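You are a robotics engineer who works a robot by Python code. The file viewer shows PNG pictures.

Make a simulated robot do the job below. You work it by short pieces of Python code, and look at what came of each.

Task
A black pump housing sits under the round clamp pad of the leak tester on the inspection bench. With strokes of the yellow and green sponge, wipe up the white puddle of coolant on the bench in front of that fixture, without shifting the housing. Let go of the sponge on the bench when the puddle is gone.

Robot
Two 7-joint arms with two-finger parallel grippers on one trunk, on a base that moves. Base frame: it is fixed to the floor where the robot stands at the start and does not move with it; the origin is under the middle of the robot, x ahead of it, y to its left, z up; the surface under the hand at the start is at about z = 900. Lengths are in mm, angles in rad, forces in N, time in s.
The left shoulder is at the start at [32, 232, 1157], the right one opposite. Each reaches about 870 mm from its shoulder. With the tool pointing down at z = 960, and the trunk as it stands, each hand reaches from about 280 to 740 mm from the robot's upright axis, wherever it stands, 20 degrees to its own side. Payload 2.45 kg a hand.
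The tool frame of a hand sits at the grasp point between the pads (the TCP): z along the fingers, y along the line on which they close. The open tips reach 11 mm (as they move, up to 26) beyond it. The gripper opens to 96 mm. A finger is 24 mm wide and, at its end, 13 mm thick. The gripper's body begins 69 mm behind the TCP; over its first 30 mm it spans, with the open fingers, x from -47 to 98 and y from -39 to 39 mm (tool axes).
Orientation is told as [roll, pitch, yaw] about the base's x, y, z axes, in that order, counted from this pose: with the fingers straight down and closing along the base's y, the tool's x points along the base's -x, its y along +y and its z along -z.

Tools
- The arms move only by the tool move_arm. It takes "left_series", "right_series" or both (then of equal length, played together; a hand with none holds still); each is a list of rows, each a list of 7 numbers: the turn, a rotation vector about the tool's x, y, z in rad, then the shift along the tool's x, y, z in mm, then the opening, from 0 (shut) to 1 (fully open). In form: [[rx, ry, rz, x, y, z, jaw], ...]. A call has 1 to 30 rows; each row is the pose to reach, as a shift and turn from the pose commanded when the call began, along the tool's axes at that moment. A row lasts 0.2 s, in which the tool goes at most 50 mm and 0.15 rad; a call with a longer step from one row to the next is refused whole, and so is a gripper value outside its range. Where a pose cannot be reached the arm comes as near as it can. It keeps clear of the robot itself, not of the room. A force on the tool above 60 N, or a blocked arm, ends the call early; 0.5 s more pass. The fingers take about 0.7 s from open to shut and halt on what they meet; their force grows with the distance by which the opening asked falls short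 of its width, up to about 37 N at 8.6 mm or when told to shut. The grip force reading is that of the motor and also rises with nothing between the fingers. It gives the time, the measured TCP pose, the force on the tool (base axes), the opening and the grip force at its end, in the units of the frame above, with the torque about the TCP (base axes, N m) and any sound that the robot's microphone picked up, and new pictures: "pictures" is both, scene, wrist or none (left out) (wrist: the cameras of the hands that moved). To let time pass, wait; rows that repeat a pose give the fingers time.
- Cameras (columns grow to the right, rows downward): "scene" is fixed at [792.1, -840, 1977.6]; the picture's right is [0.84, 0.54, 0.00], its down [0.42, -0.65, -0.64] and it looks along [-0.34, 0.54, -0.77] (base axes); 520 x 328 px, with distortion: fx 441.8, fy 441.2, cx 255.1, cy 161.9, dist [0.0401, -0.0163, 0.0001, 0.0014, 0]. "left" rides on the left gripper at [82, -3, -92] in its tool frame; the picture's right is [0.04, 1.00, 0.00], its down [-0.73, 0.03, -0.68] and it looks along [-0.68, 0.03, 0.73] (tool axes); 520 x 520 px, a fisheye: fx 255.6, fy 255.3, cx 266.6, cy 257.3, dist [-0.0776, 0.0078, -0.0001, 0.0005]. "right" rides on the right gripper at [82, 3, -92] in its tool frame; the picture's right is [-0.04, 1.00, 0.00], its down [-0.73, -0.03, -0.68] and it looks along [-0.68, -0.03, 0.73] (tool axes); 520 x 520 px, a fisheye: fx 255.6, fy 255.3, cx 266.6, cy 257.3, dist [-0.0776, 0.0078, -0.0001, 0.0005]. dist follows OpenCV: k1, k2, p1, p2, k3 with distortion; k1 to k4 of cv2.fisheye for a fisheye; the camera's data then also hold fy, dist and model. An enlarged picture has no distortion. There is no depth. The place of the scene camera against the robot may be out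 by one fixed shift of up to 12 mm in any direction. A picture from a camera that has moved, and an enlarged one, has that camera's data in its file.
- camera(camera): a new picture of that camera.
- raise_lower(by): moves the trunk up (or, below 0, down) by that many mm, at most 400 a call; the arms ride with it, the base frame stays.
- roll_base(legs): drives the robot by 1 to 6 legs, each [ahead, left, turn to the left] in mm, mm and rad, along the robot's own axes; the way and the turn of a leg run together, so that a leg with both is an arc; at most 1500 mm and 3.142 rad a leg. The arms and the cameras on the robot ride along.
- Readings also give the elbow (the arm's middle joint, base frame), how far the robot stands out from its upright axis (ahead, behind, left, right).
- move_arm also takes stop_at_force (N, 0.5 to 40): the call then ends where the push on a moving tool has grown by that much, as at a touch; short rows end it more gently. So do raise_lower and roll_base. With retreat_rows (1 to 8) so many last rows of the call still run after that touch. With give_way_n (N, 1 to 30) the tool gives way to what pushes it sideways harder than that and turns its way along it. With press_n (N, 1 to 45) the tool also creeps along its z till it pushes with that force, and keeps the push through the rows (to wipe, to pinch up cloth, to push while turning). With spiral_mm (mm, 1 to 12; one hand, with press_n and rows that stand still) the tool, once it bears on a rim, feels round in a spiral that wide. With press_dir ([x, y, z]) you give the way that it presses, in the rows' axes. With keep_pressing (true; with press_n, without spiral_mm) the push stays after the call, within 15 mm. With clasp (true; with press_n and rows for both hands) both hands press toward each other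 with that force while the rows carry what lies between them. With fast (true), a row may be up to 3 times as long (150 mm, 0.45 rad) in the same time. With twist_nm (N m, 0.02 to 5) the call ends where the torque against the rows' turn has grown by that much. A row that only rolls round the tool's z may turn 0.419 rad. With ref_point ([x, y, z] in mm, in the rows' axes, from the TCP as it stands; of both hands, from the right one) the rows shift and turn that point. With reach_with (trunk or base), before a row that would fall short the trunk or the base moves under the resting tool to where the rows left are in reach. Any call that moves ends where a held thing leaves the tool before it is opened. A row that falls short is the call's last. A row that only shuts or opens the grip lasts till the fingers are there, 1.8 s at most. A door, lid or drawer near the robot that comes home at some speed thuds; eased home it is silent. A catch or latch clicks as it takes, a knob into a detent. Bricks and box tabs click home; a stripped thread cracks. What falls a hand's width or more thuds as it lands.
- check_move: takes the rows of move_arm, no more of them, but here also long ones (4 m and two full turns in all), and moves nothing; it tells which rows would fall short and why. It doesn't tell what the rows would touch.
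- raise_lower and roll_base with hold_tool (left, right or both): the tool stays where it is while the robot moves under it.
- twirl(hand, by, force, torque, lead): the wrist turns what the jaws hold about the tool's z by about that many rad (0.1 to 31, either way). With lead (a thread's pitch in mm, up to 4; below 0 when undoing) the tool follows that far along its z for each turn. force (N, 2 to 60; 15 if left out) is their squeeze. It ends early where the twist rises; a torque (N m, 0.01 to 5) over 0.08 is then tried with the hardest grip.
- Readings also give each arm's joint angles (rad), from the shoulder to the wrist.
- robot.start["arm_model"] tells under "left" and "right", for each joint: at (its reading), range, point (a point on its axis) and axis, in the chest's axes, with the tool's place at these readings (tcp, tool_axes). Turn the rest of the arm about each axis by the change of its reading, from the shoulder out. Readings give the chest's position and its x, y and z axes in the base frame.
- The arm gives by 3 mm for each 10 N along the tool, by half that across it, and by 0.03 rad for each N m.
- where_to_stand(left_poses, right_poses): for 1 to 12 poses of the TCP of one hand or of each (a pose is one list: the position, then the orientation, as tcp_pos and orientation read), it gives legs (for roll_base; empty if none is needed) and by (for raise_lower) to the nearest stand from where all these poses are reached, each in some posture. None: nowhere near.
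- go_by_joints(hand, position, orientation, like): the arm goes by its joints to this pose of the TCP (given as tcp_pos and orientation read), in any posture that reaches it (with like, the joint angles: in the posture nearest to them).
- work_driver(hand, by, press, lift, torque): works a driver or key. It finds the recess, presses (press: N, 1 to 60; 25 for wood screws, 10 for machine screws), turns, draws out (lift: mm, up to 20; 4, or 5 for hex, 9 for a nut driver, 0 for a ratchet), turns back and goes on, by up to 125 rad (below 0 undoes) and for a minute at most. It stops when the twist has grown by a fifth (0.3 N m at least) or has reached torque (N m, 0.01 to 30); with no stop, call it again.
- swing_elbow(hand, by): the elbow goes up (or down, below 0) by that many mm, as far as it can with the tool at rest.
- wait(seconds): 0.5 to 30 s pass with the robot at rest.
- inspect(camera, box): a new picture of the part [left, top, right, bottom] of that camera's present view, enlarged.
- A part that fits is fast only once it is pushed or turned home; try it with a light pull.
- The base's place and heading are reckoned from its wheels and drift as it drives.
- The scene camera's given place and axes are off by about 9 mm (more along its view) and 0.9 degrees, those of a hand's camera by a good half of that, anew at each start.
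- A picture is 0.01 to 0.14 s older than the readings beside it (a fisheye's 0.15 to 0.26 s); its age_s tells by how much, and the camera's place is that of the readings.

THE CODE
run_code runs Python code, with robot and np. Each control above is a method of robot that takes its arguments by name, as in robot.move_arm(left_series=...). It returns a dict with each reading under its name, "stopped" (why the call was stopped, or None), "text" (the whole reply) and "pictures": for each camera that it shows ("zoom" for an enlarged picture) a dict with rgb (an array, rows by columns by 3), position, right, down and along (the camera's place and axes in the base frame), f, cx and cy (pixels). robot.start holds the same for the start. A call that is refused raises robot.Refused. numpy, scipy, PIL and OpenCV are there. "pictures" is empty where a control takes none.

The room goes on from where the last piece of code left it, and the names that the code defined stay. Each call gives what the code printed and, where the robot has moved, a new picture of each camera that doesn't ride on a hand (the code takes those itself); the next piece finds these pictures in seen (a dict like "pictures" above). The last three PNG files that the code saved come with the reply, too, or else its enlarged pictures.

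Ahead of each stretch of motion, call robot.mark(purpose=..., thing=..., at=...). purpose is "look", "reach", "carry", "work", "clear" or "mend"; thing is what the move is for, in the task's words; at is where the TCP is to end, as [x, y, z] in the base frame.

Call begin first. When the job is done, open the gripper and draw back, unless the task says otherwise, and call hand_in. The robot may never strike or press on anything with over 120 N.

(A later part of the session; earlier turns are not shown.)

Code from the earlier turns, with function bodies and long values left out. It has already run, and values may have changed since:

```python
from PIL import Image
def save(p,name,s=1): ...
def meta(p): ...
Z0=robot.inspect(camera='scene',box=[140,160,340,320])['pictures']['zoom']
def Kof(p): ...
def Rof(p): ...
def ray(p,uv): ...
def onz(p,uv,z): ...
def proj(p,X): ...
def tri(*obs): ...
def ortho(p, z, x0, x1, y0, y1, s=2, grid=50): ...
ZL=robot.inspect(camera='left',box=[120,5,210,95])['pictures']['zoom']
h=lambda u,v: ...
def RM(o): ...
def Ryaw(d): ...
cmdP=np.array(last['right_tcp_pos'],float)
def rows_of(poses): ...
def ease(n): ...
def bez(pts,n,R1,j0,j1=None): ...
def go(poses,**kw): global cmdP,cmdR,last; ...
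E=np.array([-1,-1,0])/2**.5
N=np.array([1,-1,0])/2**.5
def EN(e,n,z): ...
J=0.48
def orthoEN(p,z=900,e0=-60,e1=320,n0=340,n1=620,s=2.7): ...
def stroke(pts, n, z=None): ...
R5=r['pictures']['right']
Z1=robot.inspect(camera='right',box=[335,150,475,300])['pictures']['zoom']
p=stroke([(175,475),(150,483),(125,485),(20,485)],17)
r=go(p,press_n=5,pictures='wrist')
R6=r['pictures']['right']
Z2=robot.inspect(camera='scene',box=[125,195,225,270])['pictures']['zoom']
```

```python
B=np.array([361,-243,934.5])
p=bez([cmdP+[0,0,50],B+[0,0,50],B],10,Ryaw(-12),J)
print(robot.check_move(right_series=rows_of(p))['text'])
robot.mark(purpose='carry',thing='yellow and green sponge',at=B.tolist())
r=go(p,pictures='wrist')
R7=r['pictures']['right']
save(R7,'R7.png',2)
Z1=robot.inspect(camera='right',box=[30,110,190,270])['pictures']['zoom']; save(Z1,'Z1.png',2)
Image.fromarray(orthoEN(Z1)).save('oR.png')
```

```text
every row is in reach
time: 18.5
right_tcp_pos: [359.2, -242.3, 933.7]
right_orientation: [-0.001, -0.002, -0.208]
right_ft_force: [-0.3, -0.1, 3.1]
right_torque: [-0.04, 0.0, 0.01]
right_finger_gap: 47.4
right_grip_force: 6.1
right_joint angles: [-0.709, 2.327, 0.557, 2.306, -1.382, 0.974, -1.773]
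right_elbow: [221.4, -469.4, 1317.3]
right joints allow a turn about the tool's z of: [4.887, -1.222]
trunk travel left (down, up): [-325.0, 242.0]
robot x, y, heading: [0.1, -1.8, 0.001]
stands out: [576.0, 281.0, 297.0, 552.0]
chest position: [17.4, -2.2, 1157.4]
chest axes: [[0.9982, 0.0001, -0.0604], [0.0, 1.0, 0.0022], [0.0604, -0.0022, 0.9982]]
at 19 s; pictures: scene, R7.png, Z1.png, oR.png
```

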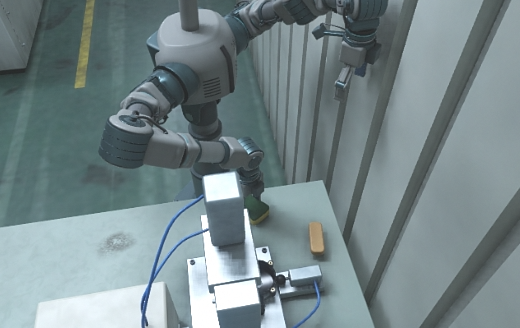

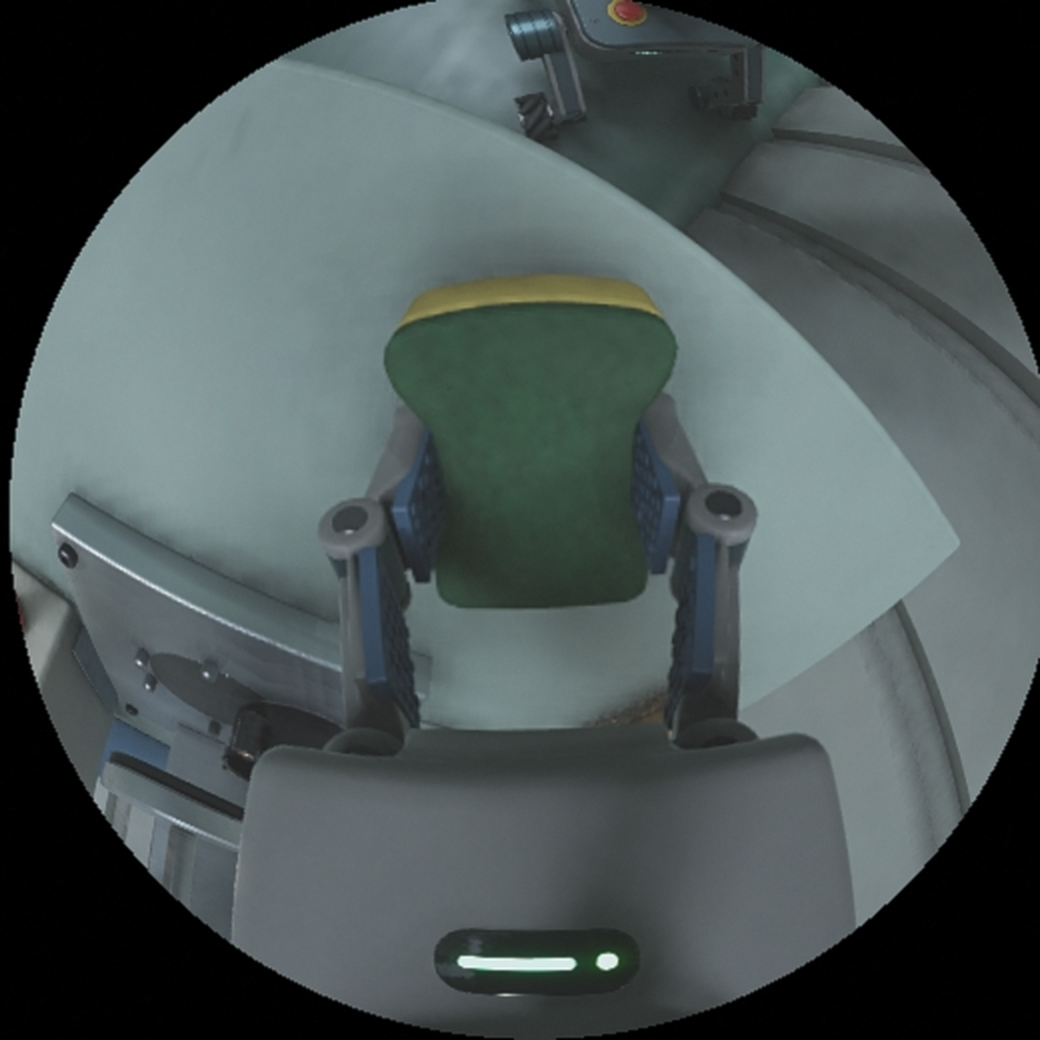

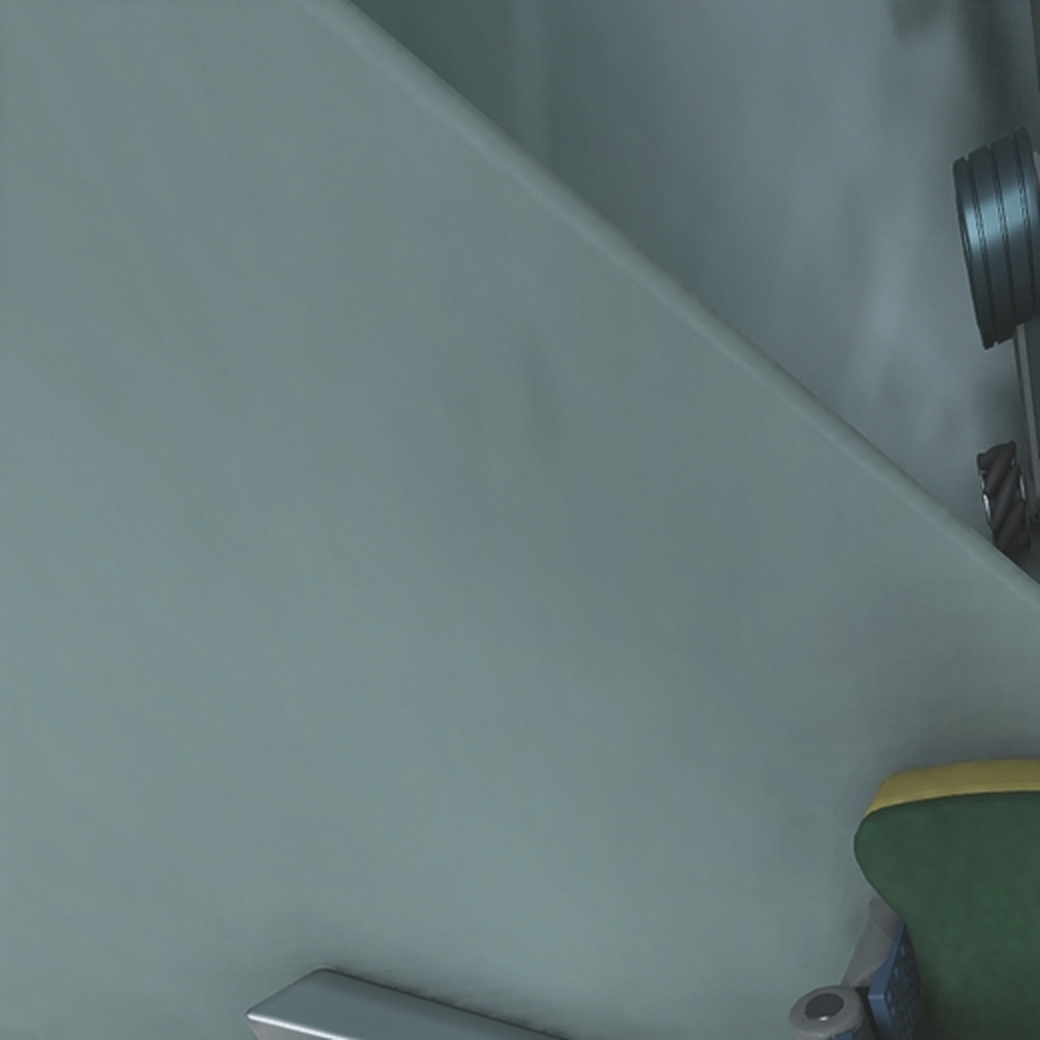

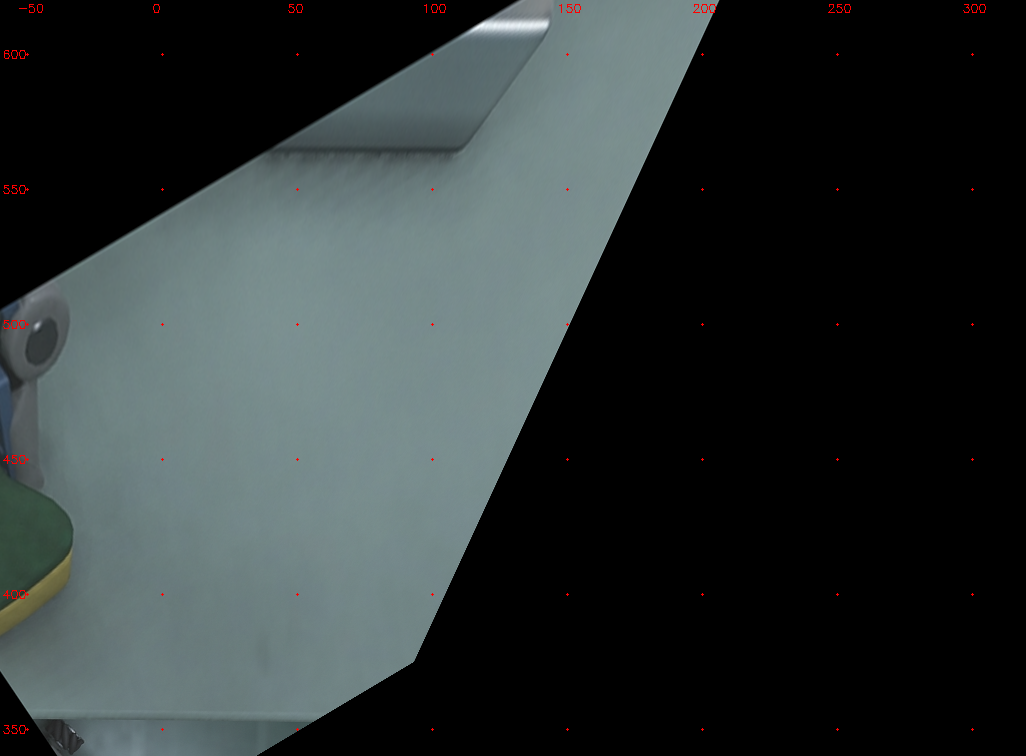

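```python
C=np.array([315,-275,1090.])
p=[(B,Ryaw(-12),0.9)]+bez([B+[0,0,100],C],8,Ryaw(-12),0.9,1)
print(robot.check_move(right_series=rows_of(p))['text'])
robot.mark(purpose='clear',thing='yellow and green sponge',at=C.tolist())
r=go(p,pictures='wrist')
R8=r['pictures']['right']
save(R8,'R8.png',2)
Z9=robot.inspect(camera='scene',box=[140,160,340,320])['pictures']['zoom']
Image.fromarray(np.vstack([Z0['rgb'],Z9['rgb']])).resize((780,981),Image.LANCZOS).save('cmp.png')
ZL9=robot.inspect(camera='left',box=[120,5,210,95])['pictures']['zoom']
Image.fromarray(np.hstack([ZL['rgb'],ZL9['rgb']])).save('cmpL.png')
```

```text
every row is in reach
time: 21.1
right_tcp_pos: [314.9, -274.7, 1089.6]
right_orientation: [0.005, -0.003, -0.209]
right_ft_force: [-0.4, 0.8, -0.2]
right_torque: [0.01, 0.0, 0.01]
right_finger_gap: 95.1
right_grip_force: 0.0
right_joint angles: [-0.23, 2.11, 0.628, 2.34, -1.009, 1.407, -1.962]
right_elbow: [107.7, -517.5, 1332.4]
right joints allow a turn about the tool's z of: [5.236, -1.047]
trunk travel left (down, up): [-325.0, 242.0]
robot x, y, heading: [0.1, -1.8, 0.001]
stands out: [576.0, 281.0, 296.0, 600.0]
chest position: [16.1, -3.6, 1156.7]
chest axes: [[0.9982, 0.0002, -0.0602], [-0.0001, 1.0, 0.0028], [0.0602, -0.0028, 0.9982]]
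at 21 s; pictures: scene, R8.png, cmp.png, cmpL.png
```

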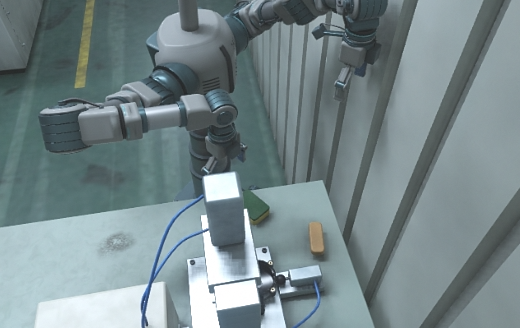

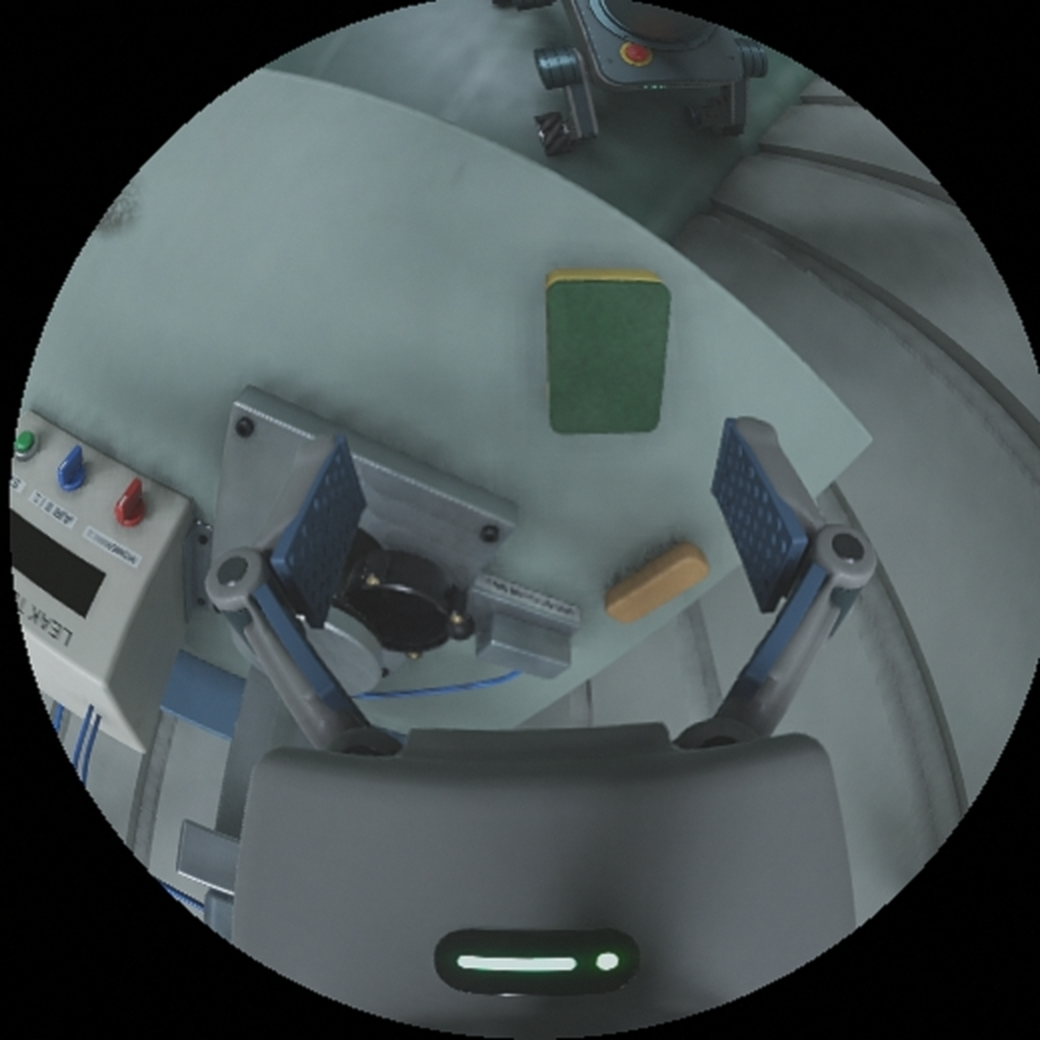

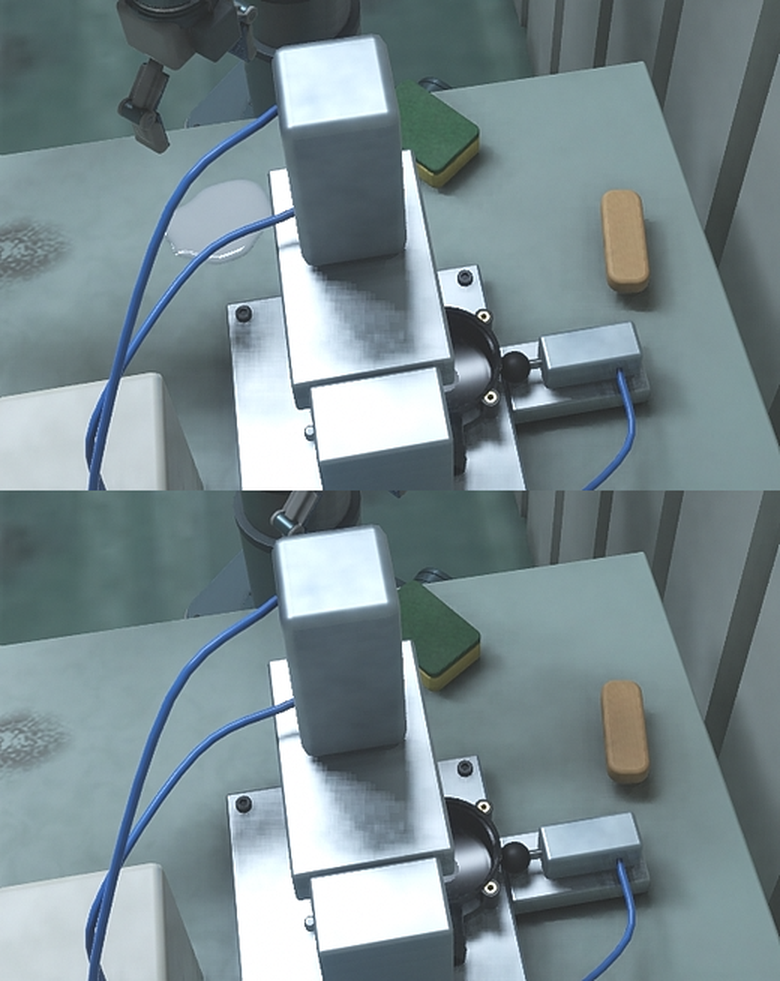

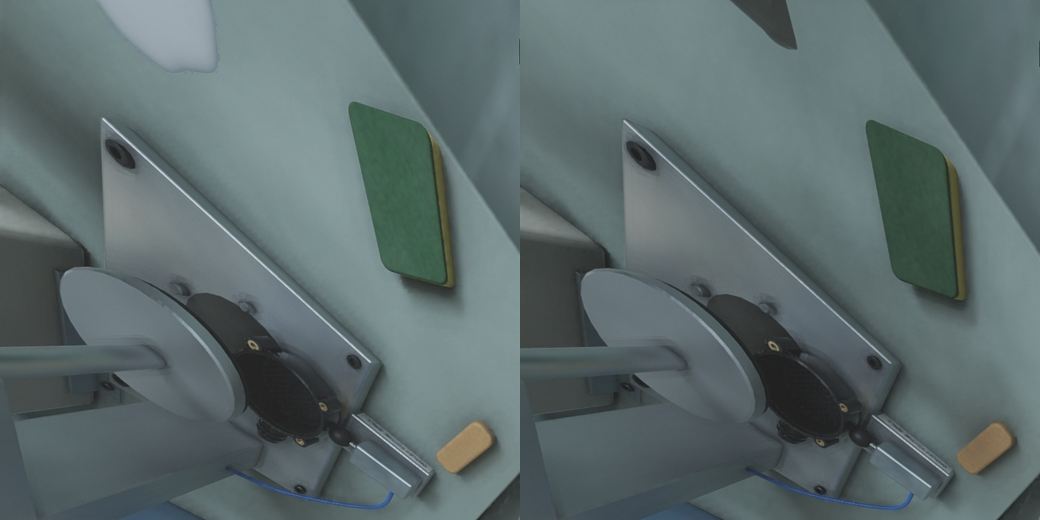

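Request:
hand_in()

```text
Handed in.
```

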